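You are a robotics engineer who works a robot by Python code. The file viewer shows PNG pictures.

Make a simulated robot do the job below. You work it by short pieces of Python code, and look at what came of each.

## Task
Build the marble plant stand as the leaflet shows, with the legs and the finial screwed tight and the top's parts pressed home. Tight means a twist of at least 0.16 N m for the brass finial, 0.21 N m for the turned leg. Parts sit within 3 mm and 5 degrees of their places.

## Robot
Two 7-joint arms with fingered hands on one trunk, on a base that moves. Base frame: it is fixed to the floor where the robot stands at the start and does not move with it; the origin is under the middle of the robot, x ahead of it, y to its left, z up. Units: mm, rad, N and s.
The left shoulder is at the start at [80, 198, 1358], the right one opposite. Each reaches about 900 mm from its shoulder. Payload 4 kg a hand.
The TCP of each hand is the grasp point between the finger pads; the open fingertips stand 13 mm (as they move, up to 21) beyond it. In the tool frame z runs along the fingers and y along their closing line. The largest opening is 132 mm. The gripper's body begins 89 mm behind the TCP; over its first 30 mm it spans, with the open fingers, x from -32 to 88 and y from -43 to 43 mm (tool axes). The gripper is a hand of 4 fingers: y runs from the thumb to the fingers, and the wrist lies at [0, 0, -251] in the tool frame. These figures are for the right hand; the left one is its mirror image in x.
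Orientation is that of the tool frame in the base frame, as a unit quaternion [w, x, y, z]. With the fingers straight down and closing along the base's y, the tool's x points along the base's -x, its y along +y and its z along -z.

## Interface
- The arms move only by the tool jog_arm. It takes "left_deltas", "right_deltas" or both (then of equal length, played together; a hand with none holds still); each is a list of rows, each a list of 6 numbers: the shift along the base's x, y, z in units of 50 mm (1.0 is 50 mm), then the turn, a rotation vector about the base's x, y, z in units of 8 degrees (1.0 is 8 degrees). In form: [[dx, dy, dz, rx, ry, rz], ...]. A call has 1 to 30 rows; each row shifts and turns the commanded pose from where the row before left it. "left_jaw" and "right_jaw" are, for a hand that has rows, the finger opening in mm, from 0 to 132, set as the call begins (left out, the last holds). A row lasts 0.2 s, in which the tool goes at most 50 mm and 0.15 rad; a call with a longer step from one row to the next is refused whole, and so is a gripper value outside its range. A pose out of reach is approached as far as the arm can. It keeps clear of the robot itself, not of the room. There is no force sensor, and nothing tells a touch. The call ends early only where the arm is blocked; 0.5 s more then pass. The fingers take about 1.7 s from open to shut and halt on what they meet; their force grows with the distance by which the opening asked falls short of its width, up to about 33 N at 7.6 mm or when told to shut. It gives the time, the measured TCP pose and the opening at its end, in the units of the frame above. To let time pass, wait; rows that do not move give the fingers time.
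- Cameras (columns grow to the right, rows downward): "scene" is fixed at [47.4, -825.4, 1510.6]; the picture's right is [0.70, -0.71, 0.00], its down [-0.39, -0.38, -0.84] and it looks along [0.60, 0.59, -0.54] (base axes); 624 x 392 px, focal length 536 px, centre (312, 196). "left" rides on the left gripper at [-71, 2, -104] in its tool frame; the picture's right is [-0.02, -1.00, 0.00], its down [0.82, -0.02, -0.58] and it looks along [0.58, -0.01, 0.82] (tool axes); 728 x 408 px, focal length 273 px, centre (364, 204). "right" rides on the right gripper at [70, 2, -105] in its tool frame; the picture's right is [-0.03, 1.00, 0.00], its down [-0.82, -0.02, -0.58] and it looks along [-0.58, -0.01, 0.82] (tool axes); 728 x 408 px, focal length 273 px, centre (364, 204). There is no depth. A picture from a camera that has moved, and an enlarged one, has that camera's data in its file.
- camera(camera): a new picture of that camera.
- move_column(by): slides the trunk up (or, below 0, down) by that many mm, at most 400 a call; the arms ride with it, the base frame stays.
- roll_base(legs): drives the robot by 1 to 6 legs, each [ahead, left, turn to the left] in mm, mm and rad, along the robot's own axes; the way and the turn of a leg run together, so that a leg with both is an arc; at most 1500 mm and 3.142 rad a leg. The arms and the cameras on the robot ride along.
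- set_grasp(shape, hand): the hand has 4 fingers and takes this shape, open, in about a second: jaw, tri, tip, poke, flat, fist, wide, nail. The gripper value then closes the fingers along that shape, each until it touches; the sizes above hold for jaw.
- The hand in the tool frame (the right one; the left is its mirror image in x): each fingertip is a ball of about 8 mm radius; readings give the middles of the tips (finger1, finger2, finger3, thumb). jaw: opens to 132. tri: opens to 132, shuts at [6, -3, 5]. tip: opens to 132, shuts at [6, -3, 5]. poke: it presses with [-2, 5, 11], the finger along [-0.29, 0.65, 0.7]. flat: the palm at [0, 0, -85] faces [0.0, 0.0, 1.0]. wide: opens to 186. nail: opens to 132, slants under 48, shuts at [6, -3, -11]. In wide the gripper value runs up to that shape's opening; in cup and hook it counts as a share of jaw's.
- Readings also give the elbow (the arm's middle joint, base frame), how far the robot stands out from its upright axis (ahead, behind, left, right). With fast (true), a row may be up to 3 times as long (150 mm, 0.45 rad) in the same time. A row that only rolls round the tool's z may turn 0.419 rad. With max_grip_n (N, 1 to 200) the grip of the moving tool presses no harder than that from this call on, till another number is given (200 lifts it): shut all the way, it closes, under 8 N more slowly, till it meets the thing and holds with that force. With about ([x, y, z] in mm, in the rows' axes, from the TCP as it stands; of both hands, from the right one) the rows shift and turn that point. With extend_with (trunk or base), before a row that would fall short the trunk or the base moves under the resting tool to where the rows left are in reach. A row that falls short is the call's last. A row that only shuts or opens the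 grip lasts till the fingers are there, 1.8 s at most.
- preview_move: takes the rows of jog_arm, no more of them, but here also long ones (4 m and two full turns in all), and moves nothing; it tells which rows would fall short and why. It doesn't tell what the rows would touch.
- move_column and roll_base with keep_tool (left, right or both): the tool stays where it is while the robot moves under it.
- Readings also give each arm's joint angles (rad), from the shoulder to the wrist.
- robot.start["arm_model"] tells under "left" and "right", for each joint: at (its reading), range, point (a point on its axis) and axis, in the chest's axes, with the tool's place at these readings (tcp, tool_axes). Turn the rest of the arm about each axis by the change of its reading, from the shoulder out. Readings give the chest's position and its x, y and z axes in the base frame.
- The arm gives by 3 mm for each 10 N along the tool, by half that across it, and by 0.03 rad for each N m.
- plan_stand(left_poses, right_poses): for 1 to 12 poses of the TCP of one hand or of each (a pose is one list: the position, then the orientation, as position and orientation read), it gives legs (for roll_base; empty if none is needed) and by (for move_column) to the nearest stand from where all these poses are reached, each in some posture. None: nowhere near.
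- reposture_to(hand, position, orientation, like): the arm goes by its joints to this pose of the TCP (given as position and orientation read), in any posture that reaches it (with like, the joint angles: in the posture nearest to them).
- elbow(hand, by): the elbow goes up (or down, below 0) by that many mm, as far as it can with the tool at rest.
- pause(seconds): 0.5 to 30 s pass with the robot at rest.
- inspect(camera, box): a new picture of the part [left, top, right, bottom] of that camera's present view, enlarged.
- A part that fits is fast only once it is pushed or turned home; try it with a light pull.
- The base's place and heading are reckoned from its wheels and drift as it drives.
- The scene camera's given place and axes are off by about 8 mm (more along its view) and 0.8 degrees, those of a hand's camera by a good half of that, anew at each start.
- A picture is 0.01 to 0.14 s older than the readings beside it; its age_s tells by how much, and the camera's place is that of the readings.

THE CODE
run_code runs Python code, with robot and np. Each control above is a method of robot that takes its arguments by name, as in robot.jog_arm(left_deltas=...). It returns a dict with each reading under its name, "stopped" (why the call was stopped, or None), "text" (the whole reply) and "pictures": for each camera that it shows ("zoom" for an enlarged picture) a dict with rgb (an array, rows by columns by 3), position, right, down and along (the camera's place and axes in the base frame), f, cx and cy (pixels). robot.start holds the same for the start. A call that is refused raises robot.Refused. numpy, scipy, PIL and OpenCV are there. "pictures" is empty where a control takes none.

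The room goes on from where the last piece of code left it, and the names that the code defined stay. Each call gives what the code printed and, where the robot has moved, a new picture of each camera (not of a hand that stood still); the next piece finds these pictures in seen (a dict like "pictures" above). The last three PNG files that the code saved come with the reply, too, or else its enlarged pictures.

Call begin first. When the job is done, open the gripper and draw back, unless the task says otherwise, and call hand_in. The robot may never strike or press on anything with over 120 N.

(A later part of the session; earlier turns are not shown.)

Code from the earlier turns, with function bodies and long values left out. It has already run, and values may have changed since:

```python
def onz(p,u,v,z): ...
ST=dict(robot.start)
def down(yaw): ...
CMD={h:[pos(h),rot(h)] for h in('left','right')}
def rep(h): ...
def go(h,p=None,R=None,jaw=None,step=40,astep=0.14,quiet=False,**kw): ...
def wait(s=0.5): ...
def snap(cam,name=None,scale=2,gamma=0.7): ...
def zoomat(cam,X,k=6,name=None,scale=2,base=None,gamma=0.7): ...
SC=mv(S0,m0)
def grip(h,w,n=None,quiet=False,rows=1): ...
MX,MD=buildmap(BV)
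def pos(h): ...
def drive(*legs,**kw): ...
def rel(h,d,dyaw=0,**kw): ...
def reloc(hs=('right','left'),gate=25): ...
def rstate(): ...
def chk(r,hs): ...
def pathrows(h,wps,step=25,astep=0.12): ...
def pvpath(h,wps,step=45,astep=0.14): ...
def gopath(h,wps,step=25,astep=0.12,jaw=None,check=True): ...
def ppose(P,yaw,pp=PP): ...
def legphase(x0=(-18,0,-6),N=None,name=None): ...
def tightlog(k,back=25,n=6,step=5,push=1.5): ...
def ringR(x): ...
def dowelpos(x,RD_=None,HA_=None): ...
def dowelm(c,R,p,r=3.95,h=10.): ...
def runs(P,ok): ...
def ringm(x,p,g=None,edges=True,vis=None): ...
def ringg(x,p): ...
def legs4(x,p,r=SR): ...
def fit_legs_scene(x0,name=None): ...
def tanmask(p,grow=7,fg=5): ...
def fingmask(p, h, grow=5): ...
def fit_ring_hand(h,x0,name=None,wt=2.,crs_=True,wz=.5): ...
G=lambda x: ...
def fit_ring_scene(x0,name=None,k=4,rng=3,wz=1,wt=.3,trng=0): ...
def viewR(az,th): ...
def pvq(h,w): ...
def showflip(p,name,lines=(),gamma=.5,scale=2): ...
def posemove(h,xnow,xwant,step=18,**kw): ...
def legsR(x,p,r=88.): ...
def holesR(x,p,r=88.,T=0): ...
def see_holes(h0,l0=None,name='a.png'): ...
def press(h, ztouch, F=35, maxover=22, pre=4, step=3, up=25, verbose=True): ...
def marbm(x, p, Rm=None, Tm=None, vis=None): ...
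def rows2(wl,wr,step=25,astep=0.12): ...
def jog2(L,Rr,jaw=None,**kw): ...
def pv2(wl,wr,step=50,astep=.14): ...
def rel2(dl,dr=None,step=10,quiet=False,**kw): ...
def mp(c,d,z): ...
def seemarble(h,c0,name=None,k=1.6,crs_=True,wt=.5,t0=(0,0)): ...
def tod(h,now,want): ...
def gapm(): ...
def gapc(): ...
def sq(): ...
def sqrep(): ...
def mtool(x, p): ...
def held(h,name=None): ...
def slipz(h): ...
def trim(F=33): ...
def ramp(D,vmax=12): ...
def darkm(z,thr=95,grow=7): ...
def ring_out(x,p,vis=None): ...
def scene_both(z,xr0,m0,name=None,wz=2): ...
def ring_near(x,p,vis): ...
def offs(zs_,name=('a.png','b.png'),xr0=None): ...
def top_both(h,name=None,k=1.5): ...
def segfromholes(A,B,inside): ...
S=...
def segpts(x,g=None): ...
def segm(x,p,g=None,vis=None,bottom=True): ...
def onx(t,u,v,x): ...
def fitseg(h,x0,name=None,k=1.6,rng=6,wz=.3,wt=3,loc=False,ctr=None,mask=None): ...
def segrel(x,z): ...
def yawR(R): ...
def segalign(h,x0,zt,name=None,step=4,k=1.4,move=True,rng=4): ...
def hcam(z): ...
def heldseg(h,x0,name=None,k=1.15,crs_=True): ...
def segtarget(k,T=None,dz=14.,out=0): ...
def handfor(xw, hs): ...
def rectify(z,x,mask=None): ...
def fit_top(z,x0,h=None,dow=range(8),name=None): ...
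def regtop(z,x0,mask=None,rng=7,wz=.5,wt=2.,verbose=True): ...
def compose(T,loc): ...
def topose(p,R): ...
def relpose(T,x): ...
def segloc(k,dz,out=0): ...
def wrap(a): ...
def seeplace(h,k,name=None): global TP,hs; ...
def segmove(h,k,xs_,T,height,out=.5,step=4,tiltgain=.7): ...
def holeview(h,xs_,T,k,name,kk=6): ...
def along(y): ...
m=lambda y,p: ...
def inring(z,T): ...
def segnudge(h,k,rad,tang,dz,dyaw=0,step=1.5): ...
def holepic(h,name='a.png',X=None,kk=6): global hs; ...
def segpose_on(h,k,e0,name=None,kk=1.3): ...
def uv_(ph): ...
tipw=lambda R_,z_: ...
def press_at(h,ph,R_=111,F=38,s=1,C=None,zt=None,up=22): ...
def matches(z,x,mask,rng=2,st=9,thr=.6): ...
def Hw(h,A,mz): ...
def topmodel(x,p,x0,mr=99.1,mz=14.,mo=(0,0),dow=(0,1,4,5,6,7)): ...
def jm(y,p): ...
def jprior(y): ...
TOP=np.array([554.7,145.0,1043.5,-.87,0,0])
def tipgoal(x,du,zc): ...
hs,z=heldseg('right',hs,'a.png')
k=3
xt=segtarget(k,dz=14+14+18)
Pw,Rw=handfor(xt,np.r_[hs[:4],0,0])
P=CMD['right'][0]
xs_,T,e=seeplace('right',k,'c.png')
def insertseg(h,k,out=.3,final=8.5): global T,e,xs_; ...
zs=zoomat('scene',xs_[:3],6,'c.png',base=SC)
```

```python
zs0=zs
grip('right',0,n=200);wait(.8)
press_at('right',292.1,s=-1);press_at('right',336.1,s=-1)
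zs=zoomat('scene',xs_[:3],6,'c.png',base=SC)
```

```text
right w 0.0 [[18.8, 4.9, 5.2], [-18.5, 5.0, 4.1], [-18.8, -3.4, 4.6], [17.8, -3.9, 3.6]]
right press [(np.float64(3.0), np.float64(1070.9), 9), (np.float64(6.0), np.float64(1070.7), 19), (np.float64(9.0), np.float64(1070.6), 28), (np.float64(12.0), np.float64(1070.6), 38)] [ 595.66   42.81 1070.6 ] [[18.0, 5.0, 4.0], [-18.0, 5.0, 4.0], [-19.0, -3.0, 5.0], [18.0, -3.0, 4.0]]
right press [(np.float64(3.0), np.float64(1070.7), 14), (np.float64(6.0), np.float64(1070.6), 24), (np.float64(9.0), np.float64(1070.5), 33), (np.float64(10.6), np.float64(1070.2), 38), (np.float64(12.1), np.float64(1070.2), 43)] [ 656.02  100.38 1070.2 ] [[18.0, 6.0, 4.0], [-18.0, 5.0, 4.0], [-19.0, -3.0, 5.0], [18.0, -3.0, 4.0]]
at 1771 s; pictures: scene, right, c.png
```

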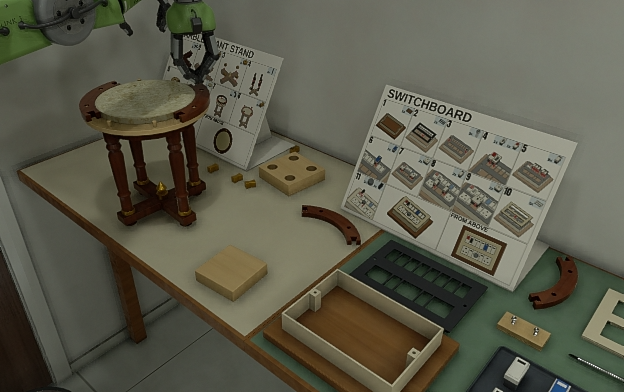

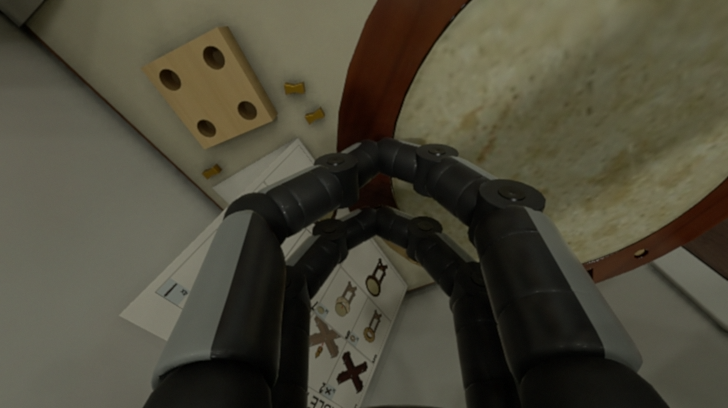

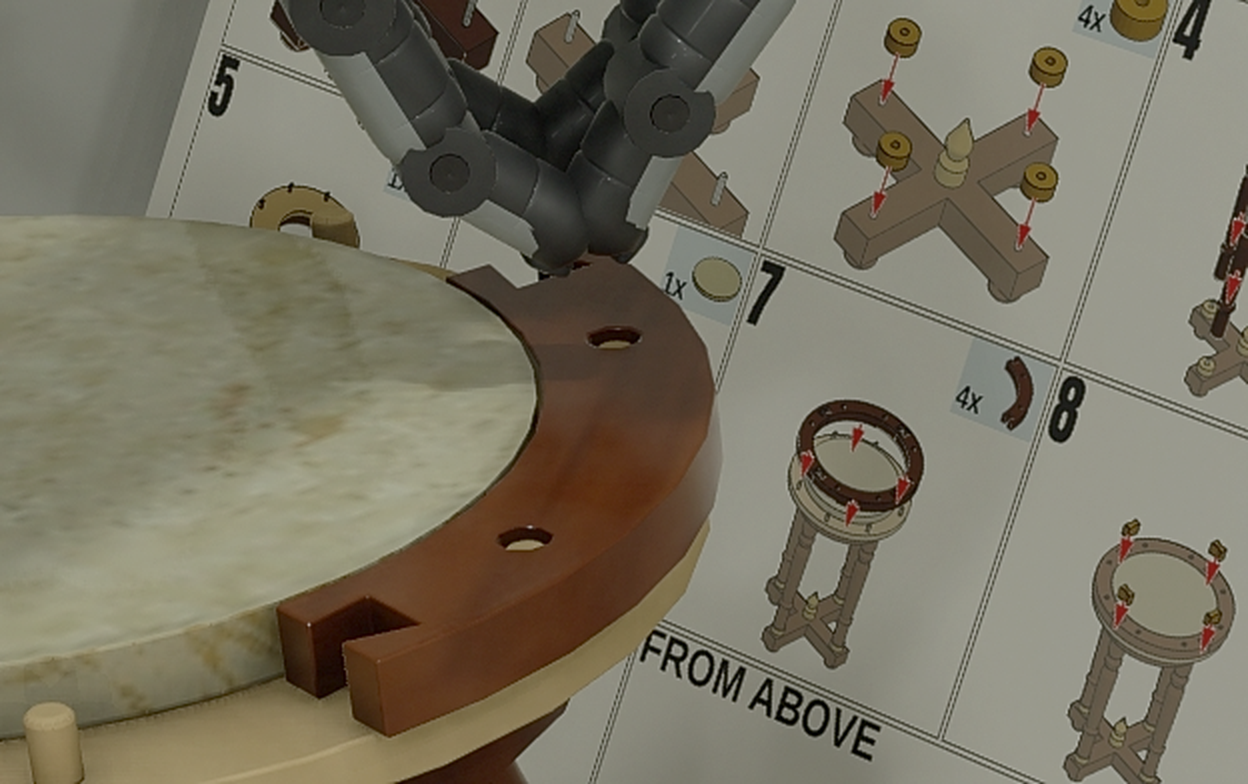

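```python
gopath('left',[(np.array([590,440,1130.]),down(100))],jaw=20)
gopath('right',[(np.array([600,-60,1100.]),down(88))],jaw=38)
print(ST['left_elbow'],ST['right_elbow'],ST['robot x, y, heading'])
drive([185,-120,0]);reloc(('right',))
gopath('right',[(np.array([775,-200,890.]),down(88.4))],step=22);wait(.6)
x=segalign('right',S[2],0,'a.png',move=False,rng=6,k=1.2)
```

```text
every row is in reach
left pos [ 588.84  443.58 1130.5 ] err [-1.16  3.58  0.5 ] rerr [-0.23 -0.1   0.  ] w 20.0 q [ 0.21  0.06  1.49  0.42  2.09  2.58 -1.08]
every row is in reach
right pos [ 597.97  -57.88 1098.6 ] err [-2.03  2.12 -1.4 ] rerr [ 0.16 -0.16 -0.25] w 38.2 q [ 0.02  0.03  1.44  0.44  2.2   2.45 -0.93]
[301.8, 382.1, 1297.1] [295.9, -52.1, 1284.1] [45.7, 146.9, -0.009]
None [230.6, 25.0, -0.016] [238.4, 27.2, 1433.1] [624.0, 275.0, 392.0, 301.0]
locate [-1.69  3.12 -0.4  -0.39 -4.44  5.03] inl 36 / 66
OD 0.5487619064979308 [-6.51 -0.59  0.  ]
every row is in reach
right pos [ 773.34 -200.53  891.1 ] err [-1.66 -0.53  1.1 ] rerr [ 0.08 -0.24  0.37] w 38.3 q [ 0.07  0.04  0.87  0.62  2.56  1.85 -0.63]
fit [ 796.13 -177.61  791.84   -1.44    0.02    0.  ] n 188 med 0.25
seg in tool [-25.14 -22.11  97.71] dyaw -0.03 s -1.0
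at 1782 s; pictures: scene, right, left, a.png
```

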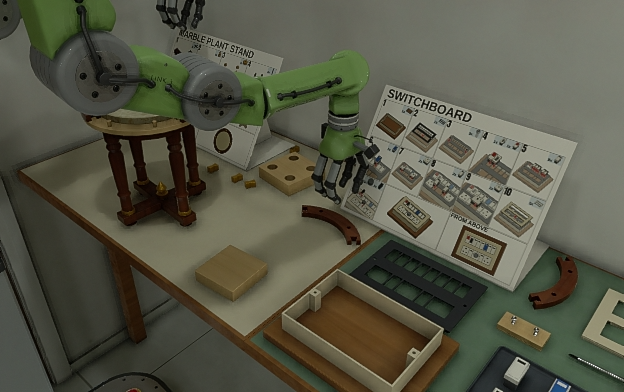

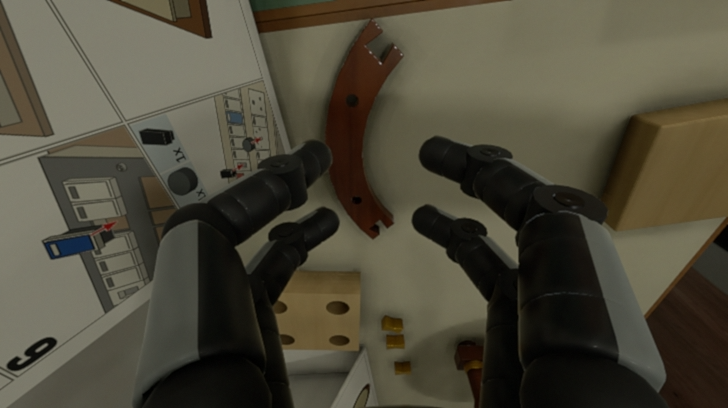

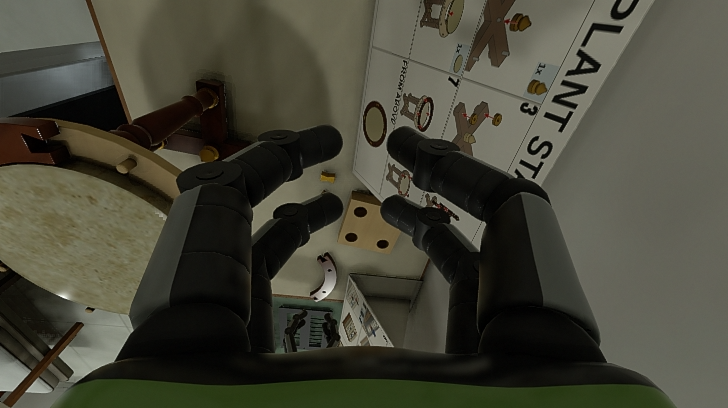

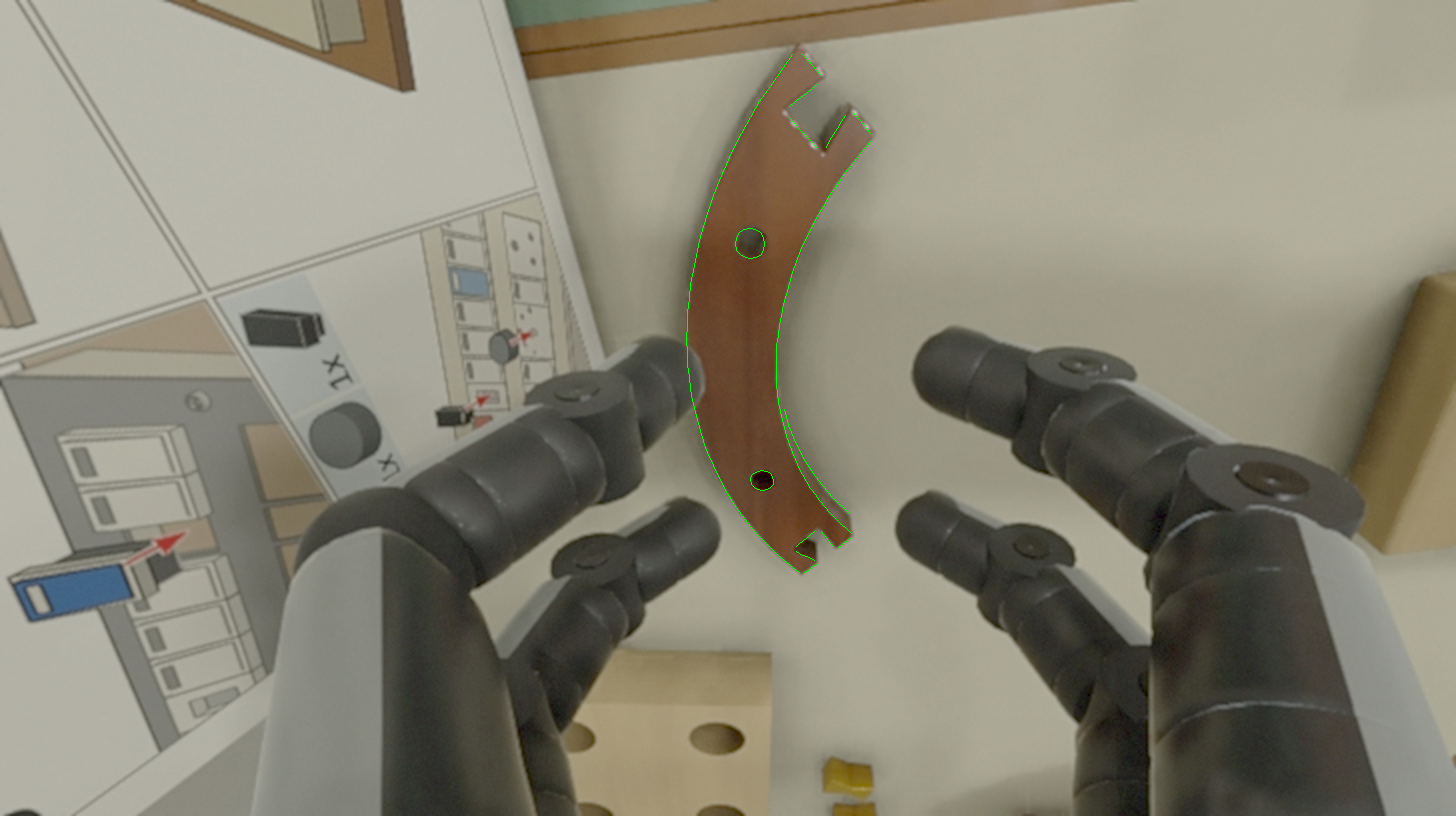

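```python
def planefit(sel):
    P=MX[sel]
    for it in range(5):
        c=P.mean(0);n=np.linalg.svd(P-c,full_matrices=False)[2][2];d=(P-c)@n;P=P[np.abs(d)<max(1.5,2*d.std())]
    n=n*np.sign(n[2]);print(len(P),c.round(1),n.round(3),d.std().round(2));return c,n
PL2=planefit((MX[:,0]>825)&(MX[:,1]<-150)&(MX[:,1]>-500)&(MX[:,2]>800))
PL1=planefit((MX[:,0]>795)&(MX[:,1]>150)&(MX[:,1]<500)&(MX[:,2]>800))
S[2]=np.r_[x[:2],794.3,x[3],0,0];u,v=uv_(S[2][3]);Pg=S[2][:3]-1.7*u+[0,0,4.5];Rg=down(88.5)
for nm,q,r in(('tip',[-18,-27,5],8),('dip',[-18,-42,-11.4],9),('pip',[-18,-50.5,-44],10.5),('dipT',[18,-37,-16],9),('pipT',[18,-50,-46],12)): print(nm,((Pg+Rg.apply(q)-PL2[0])@PL2[1]-r).round(1))
p=snap('right');print([onz(p,a,b,781).round(1) for a,b in[(262,32),(288,145)]])
```

```text
1178 [ 891.8 -259.5  865.9] [-0.87 -0.05  0.5 ] 0.6
286 [838.5 310.4 884. ] [-0.87 -0.06  0.49] 0.71
tip 11.4
dip 5.6
pip 13.0
dipT 14.9
pipT 15.7
[array([ 843.1, -265.2,  781. ]), array([ 842.8, -185.4,  781. ])]
at 1782 s; pictures: none, as the robot has not moved
```

```python
go('right',Pg+[-2,0,40],Rg,jaw=36,step=12);wait(.6)
x=segalign('right',S[2],17,step=4)
x=segalign('right',x,4.6,step=2.5)
x=segalign('right',x,4.6,'a.png',move=False);print(x,pos('right'))
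zs=zoomat('scene',x[:3]+[0,0,20],6,'b.png',base=SC)
```

```text
right pos [ 792.13 -178.65  837.9 ] err [-0.3  -1.08 -0.9 ] rerr [-0.   -0.16  0.27] w 35.2 q [ 0.02  0.24  0.61  0.52  2.65  1.64 -0.49]
fit [ 796.   -176.14  793.11   -1.46   -0.02   -0.  ] n 150 med 0.26
seg in tool [-1.96 -4.21 45.61] dyaw -0.12 s -1.0
fit [ 795.07 -177.25  793.24   -1.35   -0.05    0.03] n 152 med 0.25
seg in tool [-0.74 -2.5  17.  ] dyaw -0.08 s -1.0
fit [ 795.4  -176.83  793.01   -1.32   -0.02   -0.  ] n 151 med 0.25
seg in tool [-0.05 -1.74  4.31] dyaw 0.01 s -1.0
[ 795.4  -176.83  793.01   -1.32   -0.02   -0.  ] [ 793.82 -177.63  797.9 ]
at 1789 s; pictures: scene, right, a.png, b.png
```

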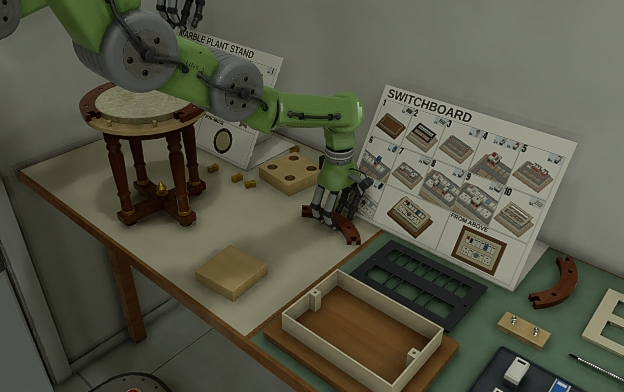

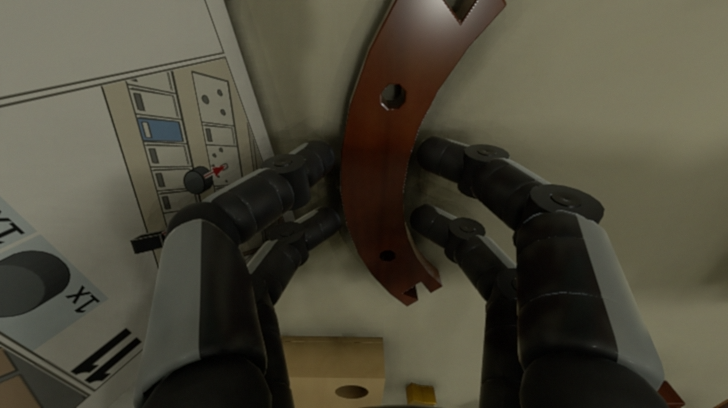

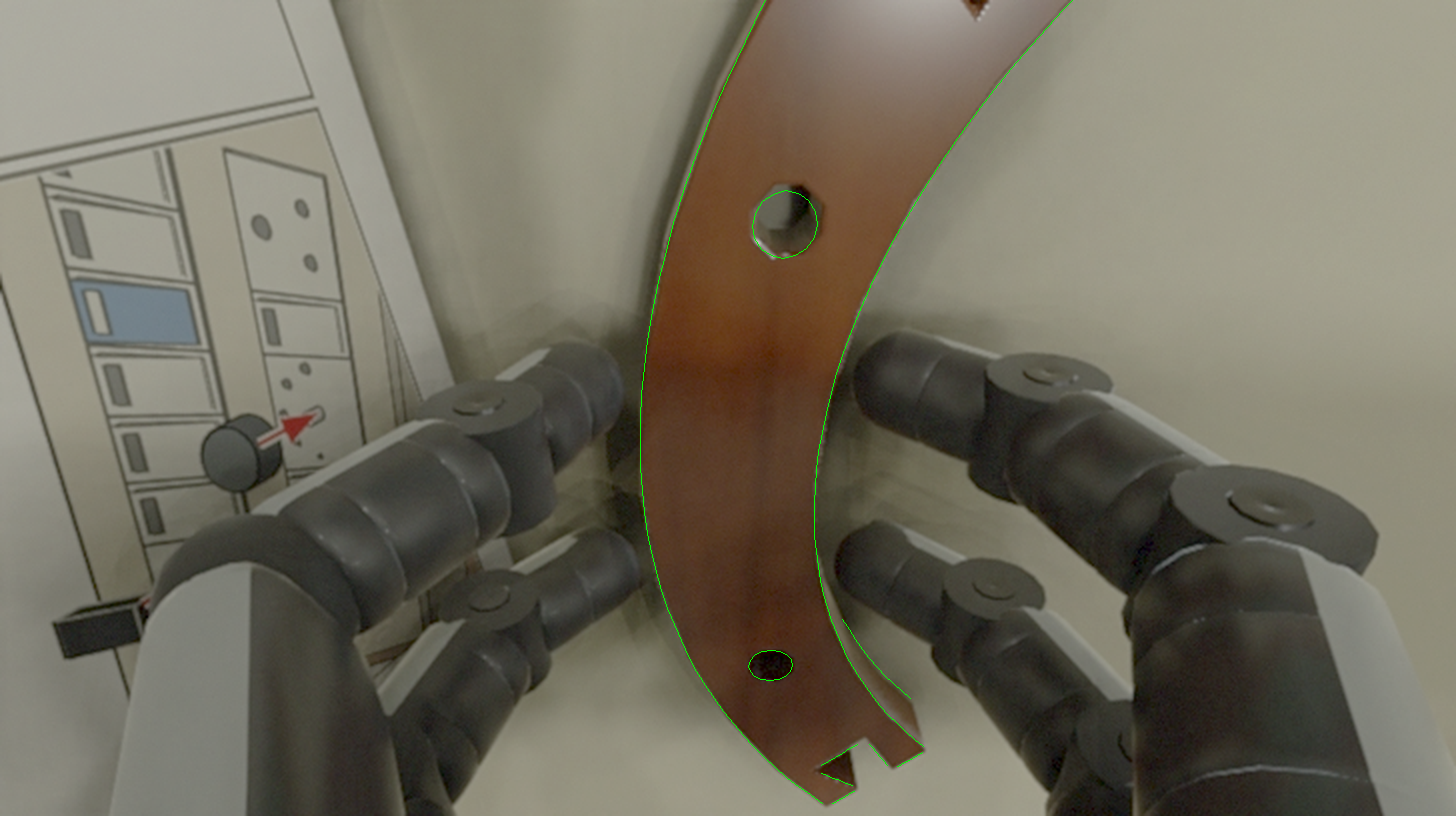

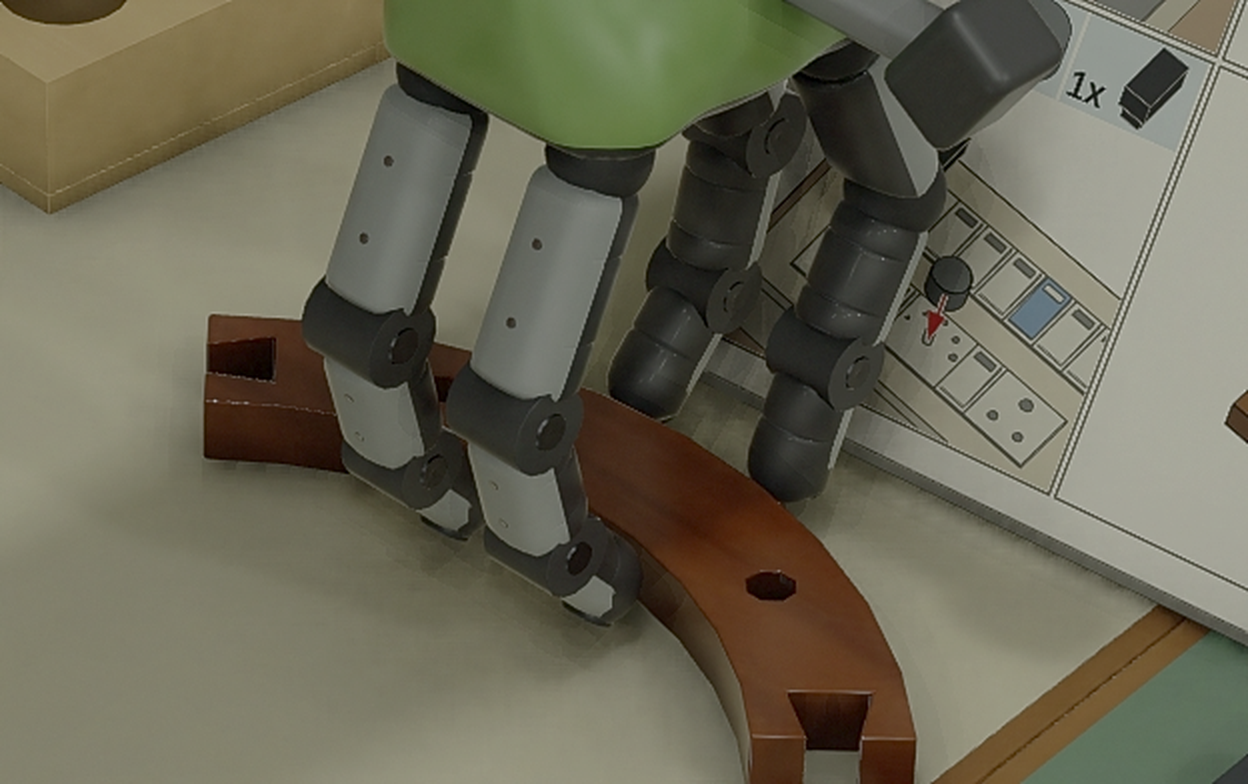

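```python
grip('right',15,n=10);wait(1.2)
hs,z=heldseg('right',[0,-1.7,-4,-90,0,0])
rel('right',[-2,0,8],step=3);wait(1.0)
hs,z=heldseg('right',hs,'b.png');print(ST['right_fingertips'],ST['right_width'])
assert hs[2]>-5.2 and abs(hs[4])<3
P=CMD['right'][0]
gopath('right',[(P+[-20,0,60],CMD['right'][1]),(np.array([775,-150,1100.]),down(100))],step=22)
drive([-120,122,0]);reloc(('right','left'))
k=0;xt=segtarget(k,dz=14+14+20);Pw,Rw=handfor(xt,np.r_[hs[:4],0,0]);print(Pw,yawR(Rw))
gopath('right',[(Pw,Rw)],step=22);wait(.6)
TP=TOP.copy();xs_,T,e=seeplace('right',k,'c.png')
```

```text
right w 25.7 [[18.3, 21.0, 4.3], [-17.6, 21.7, 5.3], [-18.7, -21.1, 4.7], [17.5, -20.7, 5.2]]
fit [ -0.07  -1.72  -3.55 -89.84   0.09   0.03] n 130 med 0.25
right pos [ 792.2  -175.85  805.5 ] err [-1.79 -0.92 -0.31] rerr [-0.   -0.32  0.47] w 26.0 q [ 0.01  0.34  0.46  0.47  2.71  1.5  -0.43]
fit [ -0.62  -1.65  -3.3  -90.04  -0.03  -0.09] n 133 med 0.26
[[18.7, 20.1, 5.0], [-17.6, 21.7, 5.3], [-18.7, -21.1, 4.7], [17.5, -20.7, 5.2]] 26.0
every row is in reach
right pos [ 773.97 -151.42 1099.9 ] err [-1.03 -1.42 -0.1 ] rerr [ 0.19 -0.31 -0.12] w 26.0 q [-0.04 -0.04  1.49  0.48  2.18  2.48 -1.1 ]
None [120.4, 149.5, -0.018] [118.8, 149.7, 1433.4] [612.0, 275.0, 392.0, 275.0]
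locate failed 2
locate [ 1.05 -2.37 -0.21  3.2  -4.37 -1.2 ] inl 14 / 23
OD 0.5487619064979308 [-6.51 -0.59  0.  ]
[ 635.63  224.37 1094.8 ] 134.169252736511
every row is in reach
right pos [ 635.74  226.57 1096.  ] err [0.12 2.2  1.2 ] rerr [-0.   -0.   -0.03] w 26.0 q [-0.55  0.3   1.18  0.39  2.25  2.38 -1.12]
fit [ -0.33  -1.75  -3.82 -89.98   0.16  -0.3 ] n 128 med 0.26
regtop [ 552.59  144.92 1041.26   -0.77    0.18   -0.06] n 97 med mm 0.06
  error radial 3.14 tang 0.41 height 35.50 yaw -0.12 tilt [0.28 0.1 ]
at 1802 s; pictures: scene, right, left, b.png, c.png
```

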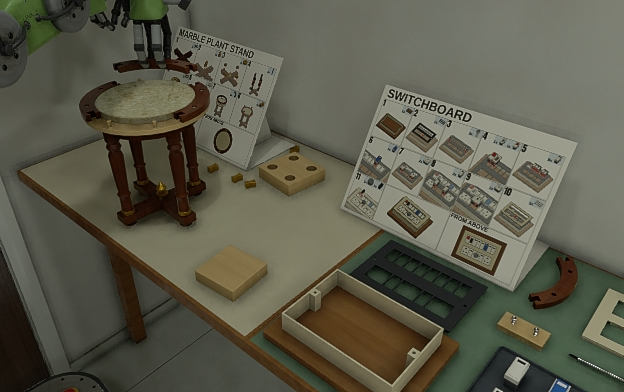

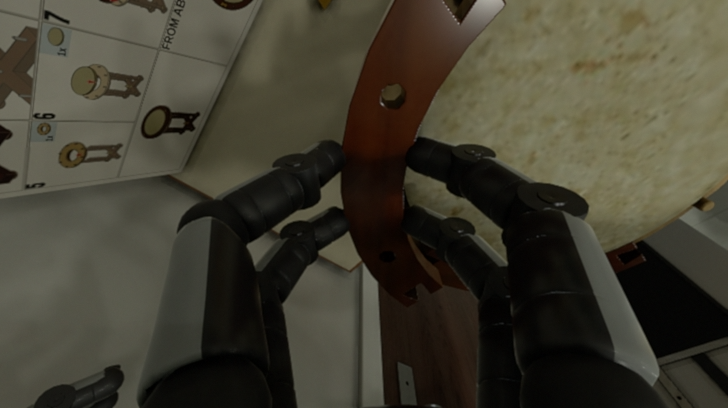

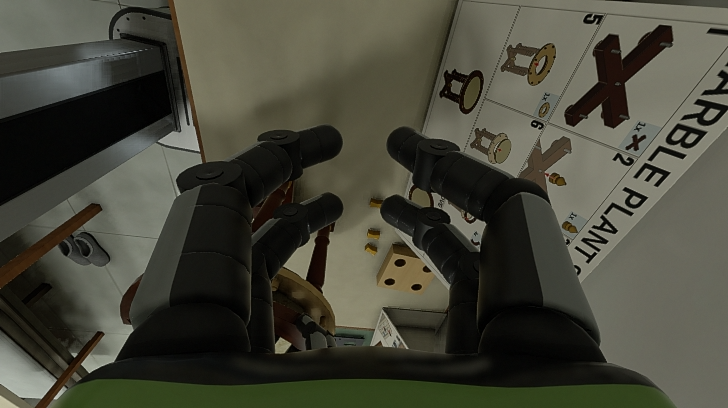

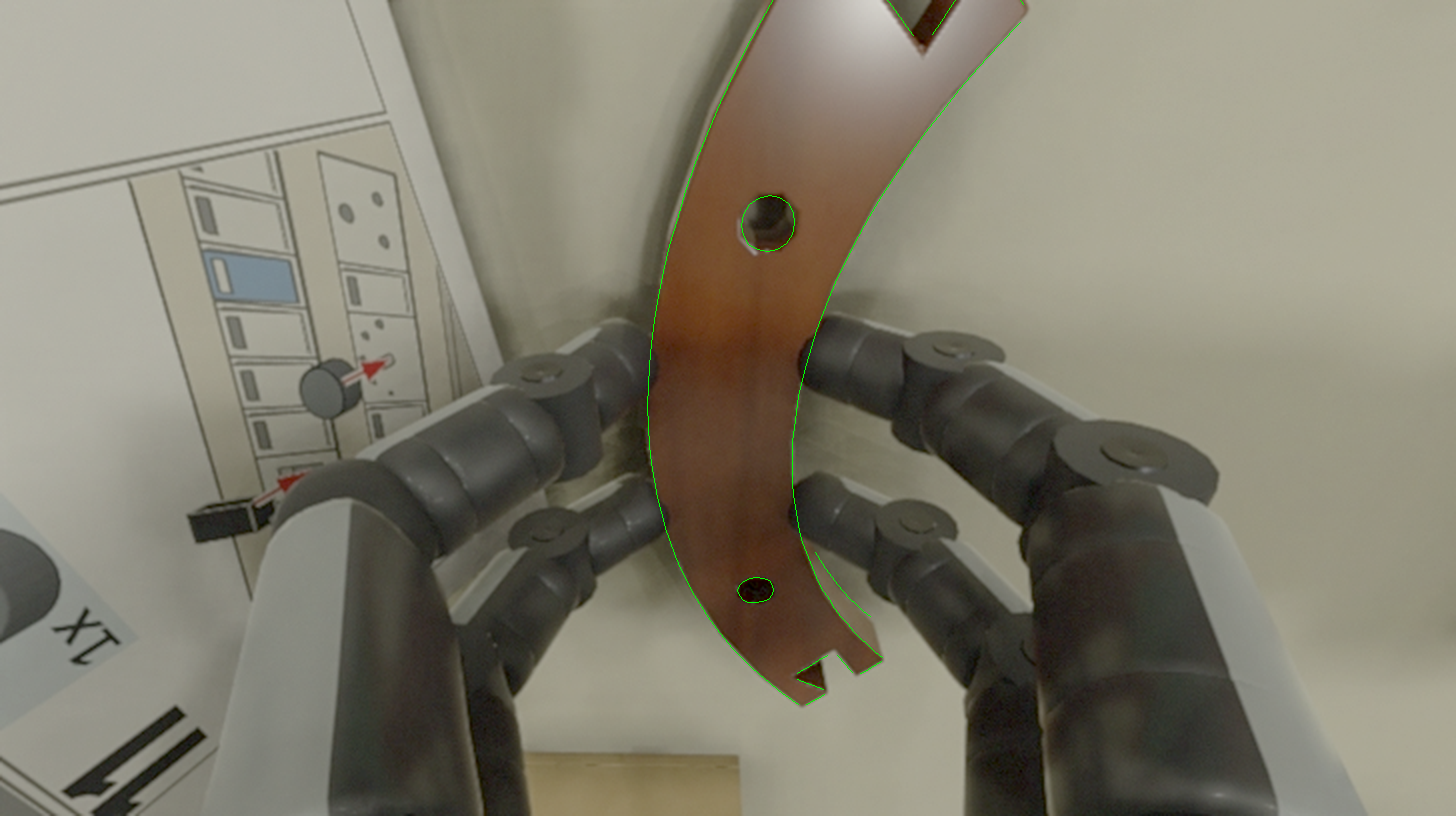

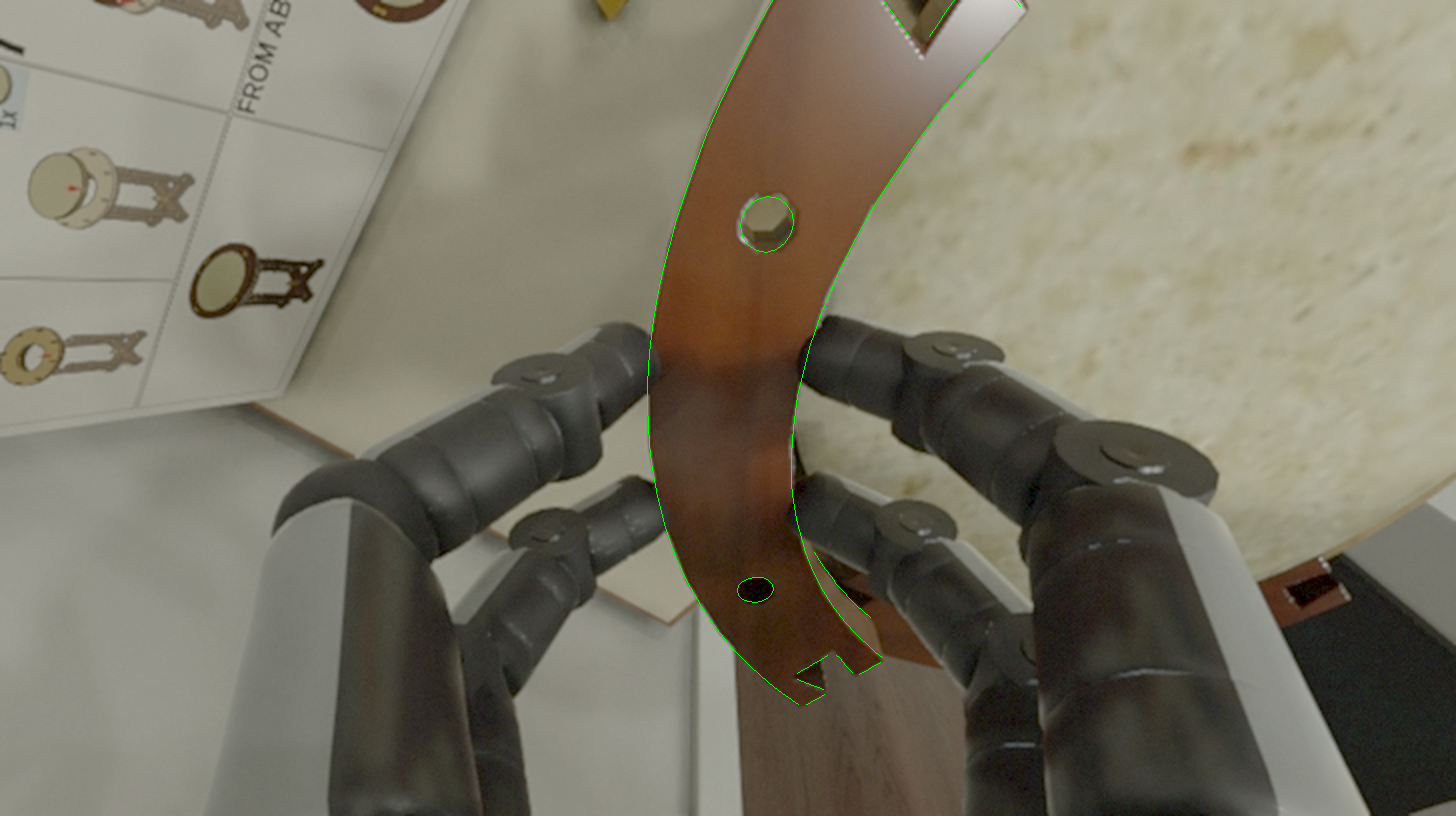

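```python
def servo(h,k,height,out,n=4,tol=.35,step=3):
    global xs_,T,e
    for i in range(n):
        if i==0 and abs(e[2]-height)>4: segmove(h,k,xs_,T,height,out=out,step=step)
        else: segnudge(h,k,(out-e[0])*.75,-e[1]*.75,(height-e[2])*.75,-wrap(e[3])*.6,step=1)
        wait(.5);xs_,T,e=seeplace(h,k)
        if abs(e[0]-out)<tol and abs(e[1])<tol and abs(wrap(e[3]))<.18 and abs(e[2]-height)<.9: break
servo('right',k,16.3,.7)
zh=holeview('right',xs_,T,k,'a.png')
zs=zoomat('scene',xs_[:3],5,'c.png',base=SC)
```

```text
fit [ -0.59  -1.72  -3.69 -90.13  -0.19  -0.38] n 128 med 0.26
regtop [ 552.7   145.73 1042.72   -0.83   -0.03    0.06] n 79 med mm 0.06
  error radial -0.71 tang -1.05 height 16.90 yaw -0.32 tilt [-0.09 -0.17]
fit [ -0.36  -1.61  -3.72 -89.82  -0.19  -0.27] n 124 med 0.3
regtop [ 552.64  145.27 1043.55   -0.6     0.02    0.  ] n 77 med mm 0.06
  error radial -0.01 tang 0.25 height 15.83 yaw 0.52 tilt [-0.24 -0.05]
fit [ -0.46  -1.59  -3.77 -89.88  -0.3   -0.44] n 125 med 0.27
regtop [ 552.59  145.32 1042.25   -0.77    0.02   -0.05] n 76 med mm 0.06
  error radial -0.39 tang 0.02 height 16.19 yaw -0.06 tilt [-0.06 -0.02]
fit [ -0.36  -1.65  -3.78 -89.8    0.02  -0.27] n 123 med 0.28
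regtop [ 552.8   146.09 1042.42   -0.8     0.11   -0.01] n 76 med mm 0.06
  error radial 1.55 tang -0.00 height 16.59 yaw 0.02 tilt [-0.2   0.21]
at 1810 s; pictures: scene, right, a.png, c.png
```

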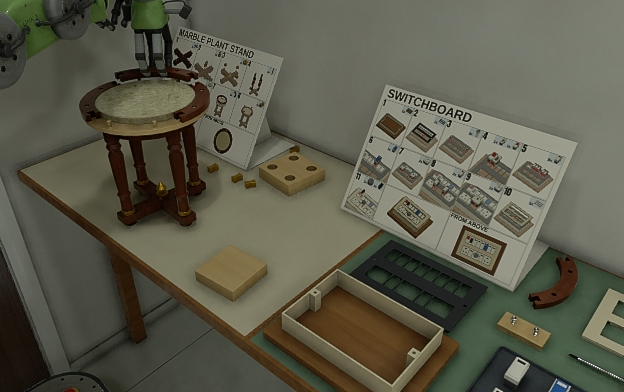

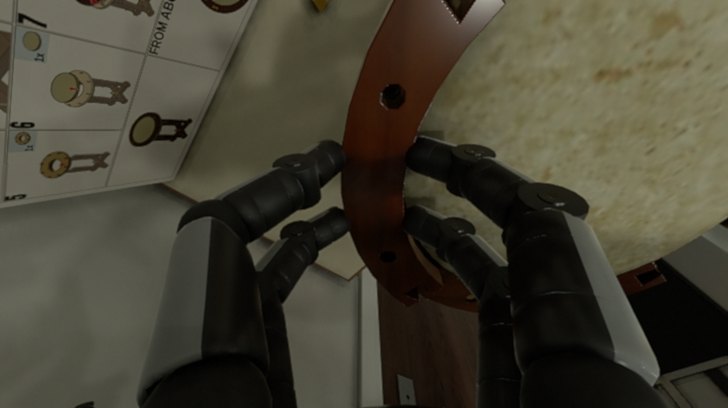

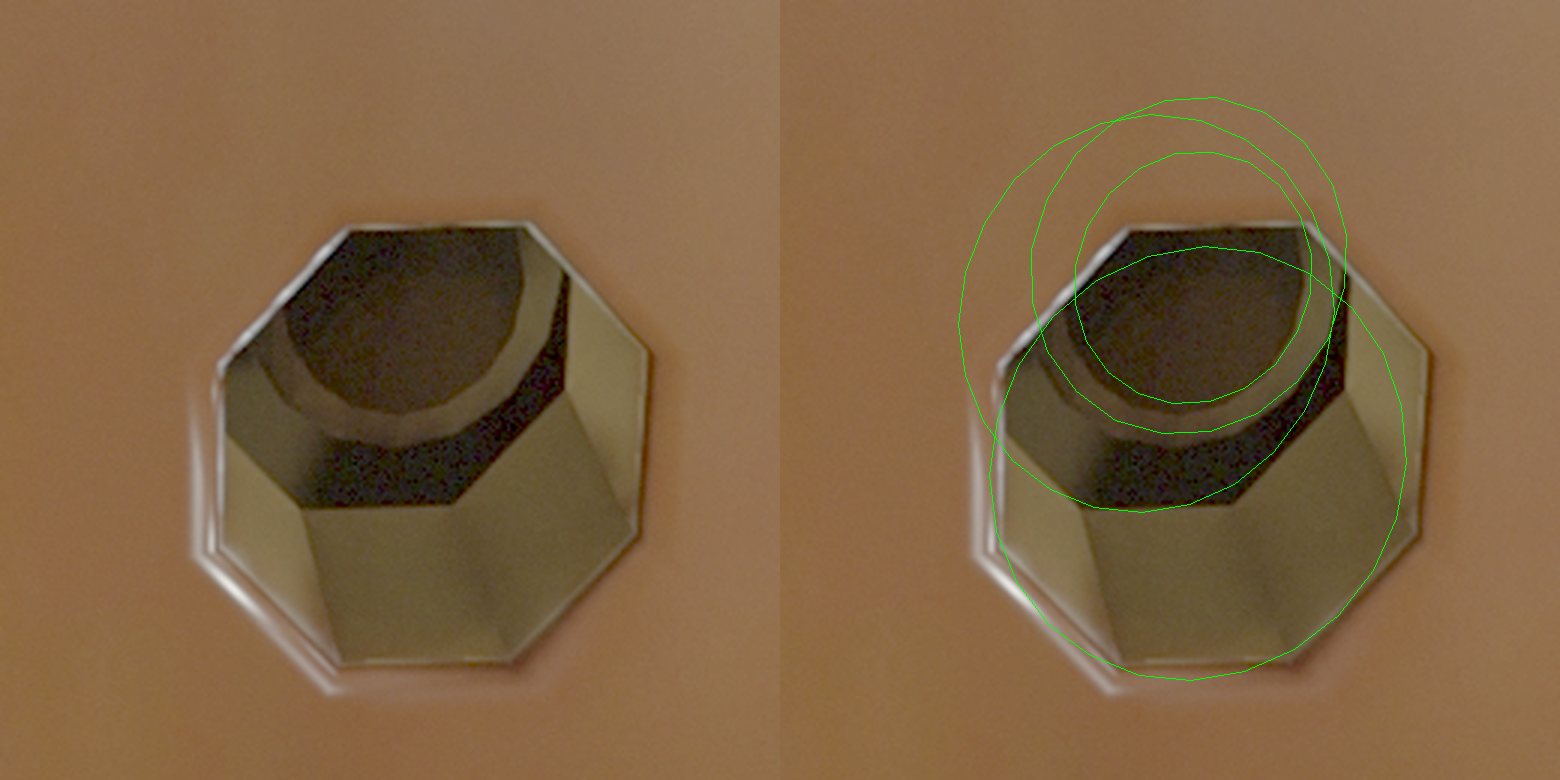

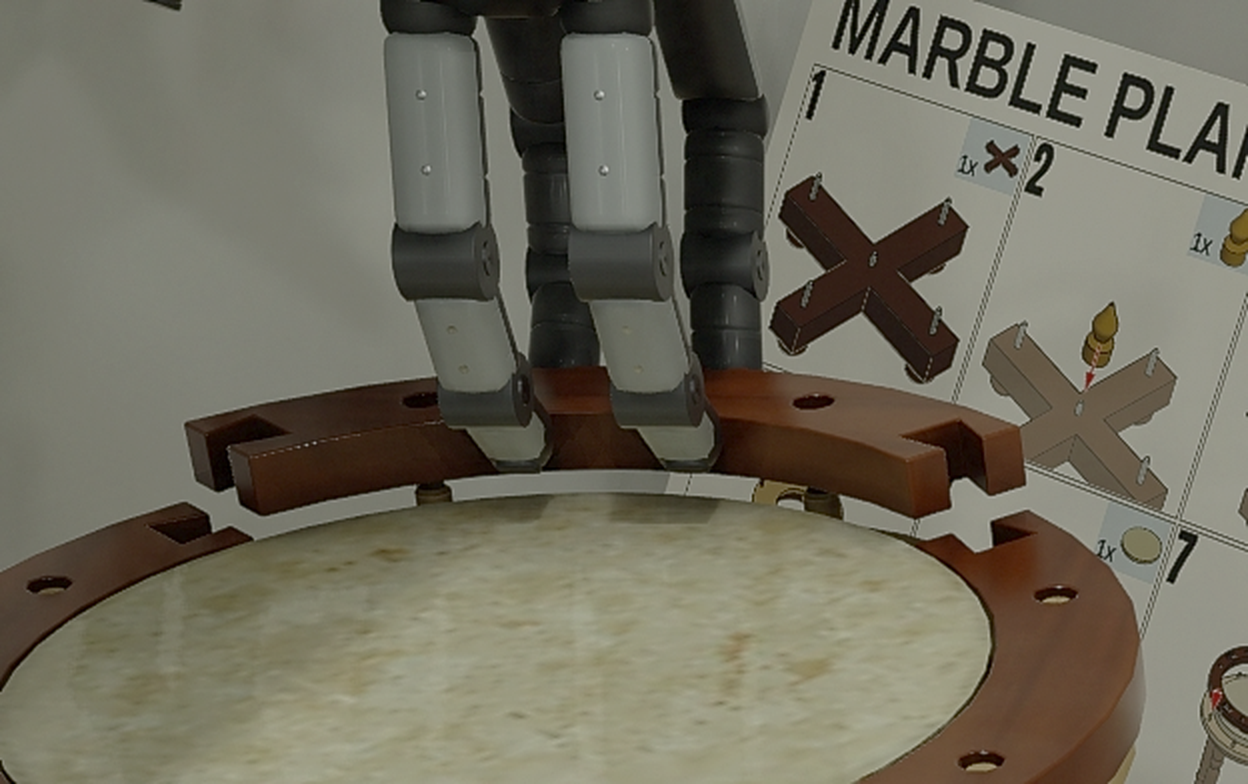

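```python
segnudge('right',k,-.6,0,13.2-e[2],0,step=.8);wait(.3);xs_,T,e=seeplace('right',k)
zs=zoomat('scene',xs_[:3],5,'b.png',base=SC)
segnudge('right',k,(.3-e[0])*.7,-e[1]*.7,11-e[2],0,step=.8);wait(.3);xs_,T,e=seeplace('right',k)
zh=holeview('right',xs_,T,k,'a.png');print(ST['right_fingertips'])
zs=zoomat('scene',xs_[:3],5,'c.png',base=SC)
```

```text
Traceback (most recent call last):
  File "code254", line 1, in <module>
    segnudge('right',k,-.6,0,13.2-e[2],0,step=.8);wait(.3);xs_,T,e=seeplace('right',k)
                                                  ~~~~^^^^
  File "code21", line 3, in wait
    return upd(robot.pause(seconds=s))
               ~~~~~~~~~~~^^^^^^^^^^^
Refused: 0.3 is not a number from 0.5 to 30
at 1812 s; pictures: scene
```

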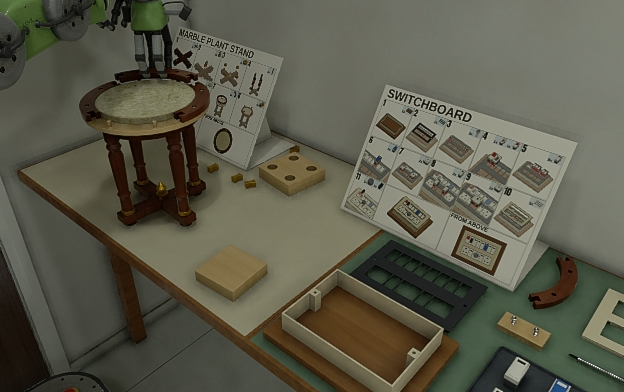

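```python
xs_,T,e=seeplace('right',k)
zs=zoomat('scene',xs_[:3],5,'b.png',base=SC)
segnudge('right',k,(.4-e[0])*.7,-e[1]*.7,11-e[2],0,step=.8);xs_,T,e=seeplace('right',k)
zh=holeview('right',xs_,T,k,'a.png');print(ST['right_fingertips'])
zs=zoomat('scene',xs_[:3],5,'c.png',base=SC)
```

```text
fit [ -0.42  -1.63  -3.7  -89.79  -0.29  -0.32] n 127 med 0.32
regtop [ 552.77  146.23 1043.38   -0.83    0.04   -0.05] n 75 med mm 0.07
  error radial 0.25 tang 0.41 height 14.34 yaw 0.01 tilt [-0.14 -0.1 ]
fit [ -0.5   -1.67  -3.77 -89.7    0.75  -0.19] n 126 med 0.27
regtop [ 552.85  146.41 1042.97   -0.76    0.09   -0.17] n 68 med mm 0.05
  error radial 0.43 tang 0.12 height 10.16 yaw 0.13 tilt [-0.23  0.99]
[[18.7, 20.1, 5.0], [-17.5, 20.9, 4.5], [-18.2, -20.4, 5.1], [17.7, -20.7, 4.8]]
at 1813 s; pictures: scene, right, b.png, a.png, c.png
```

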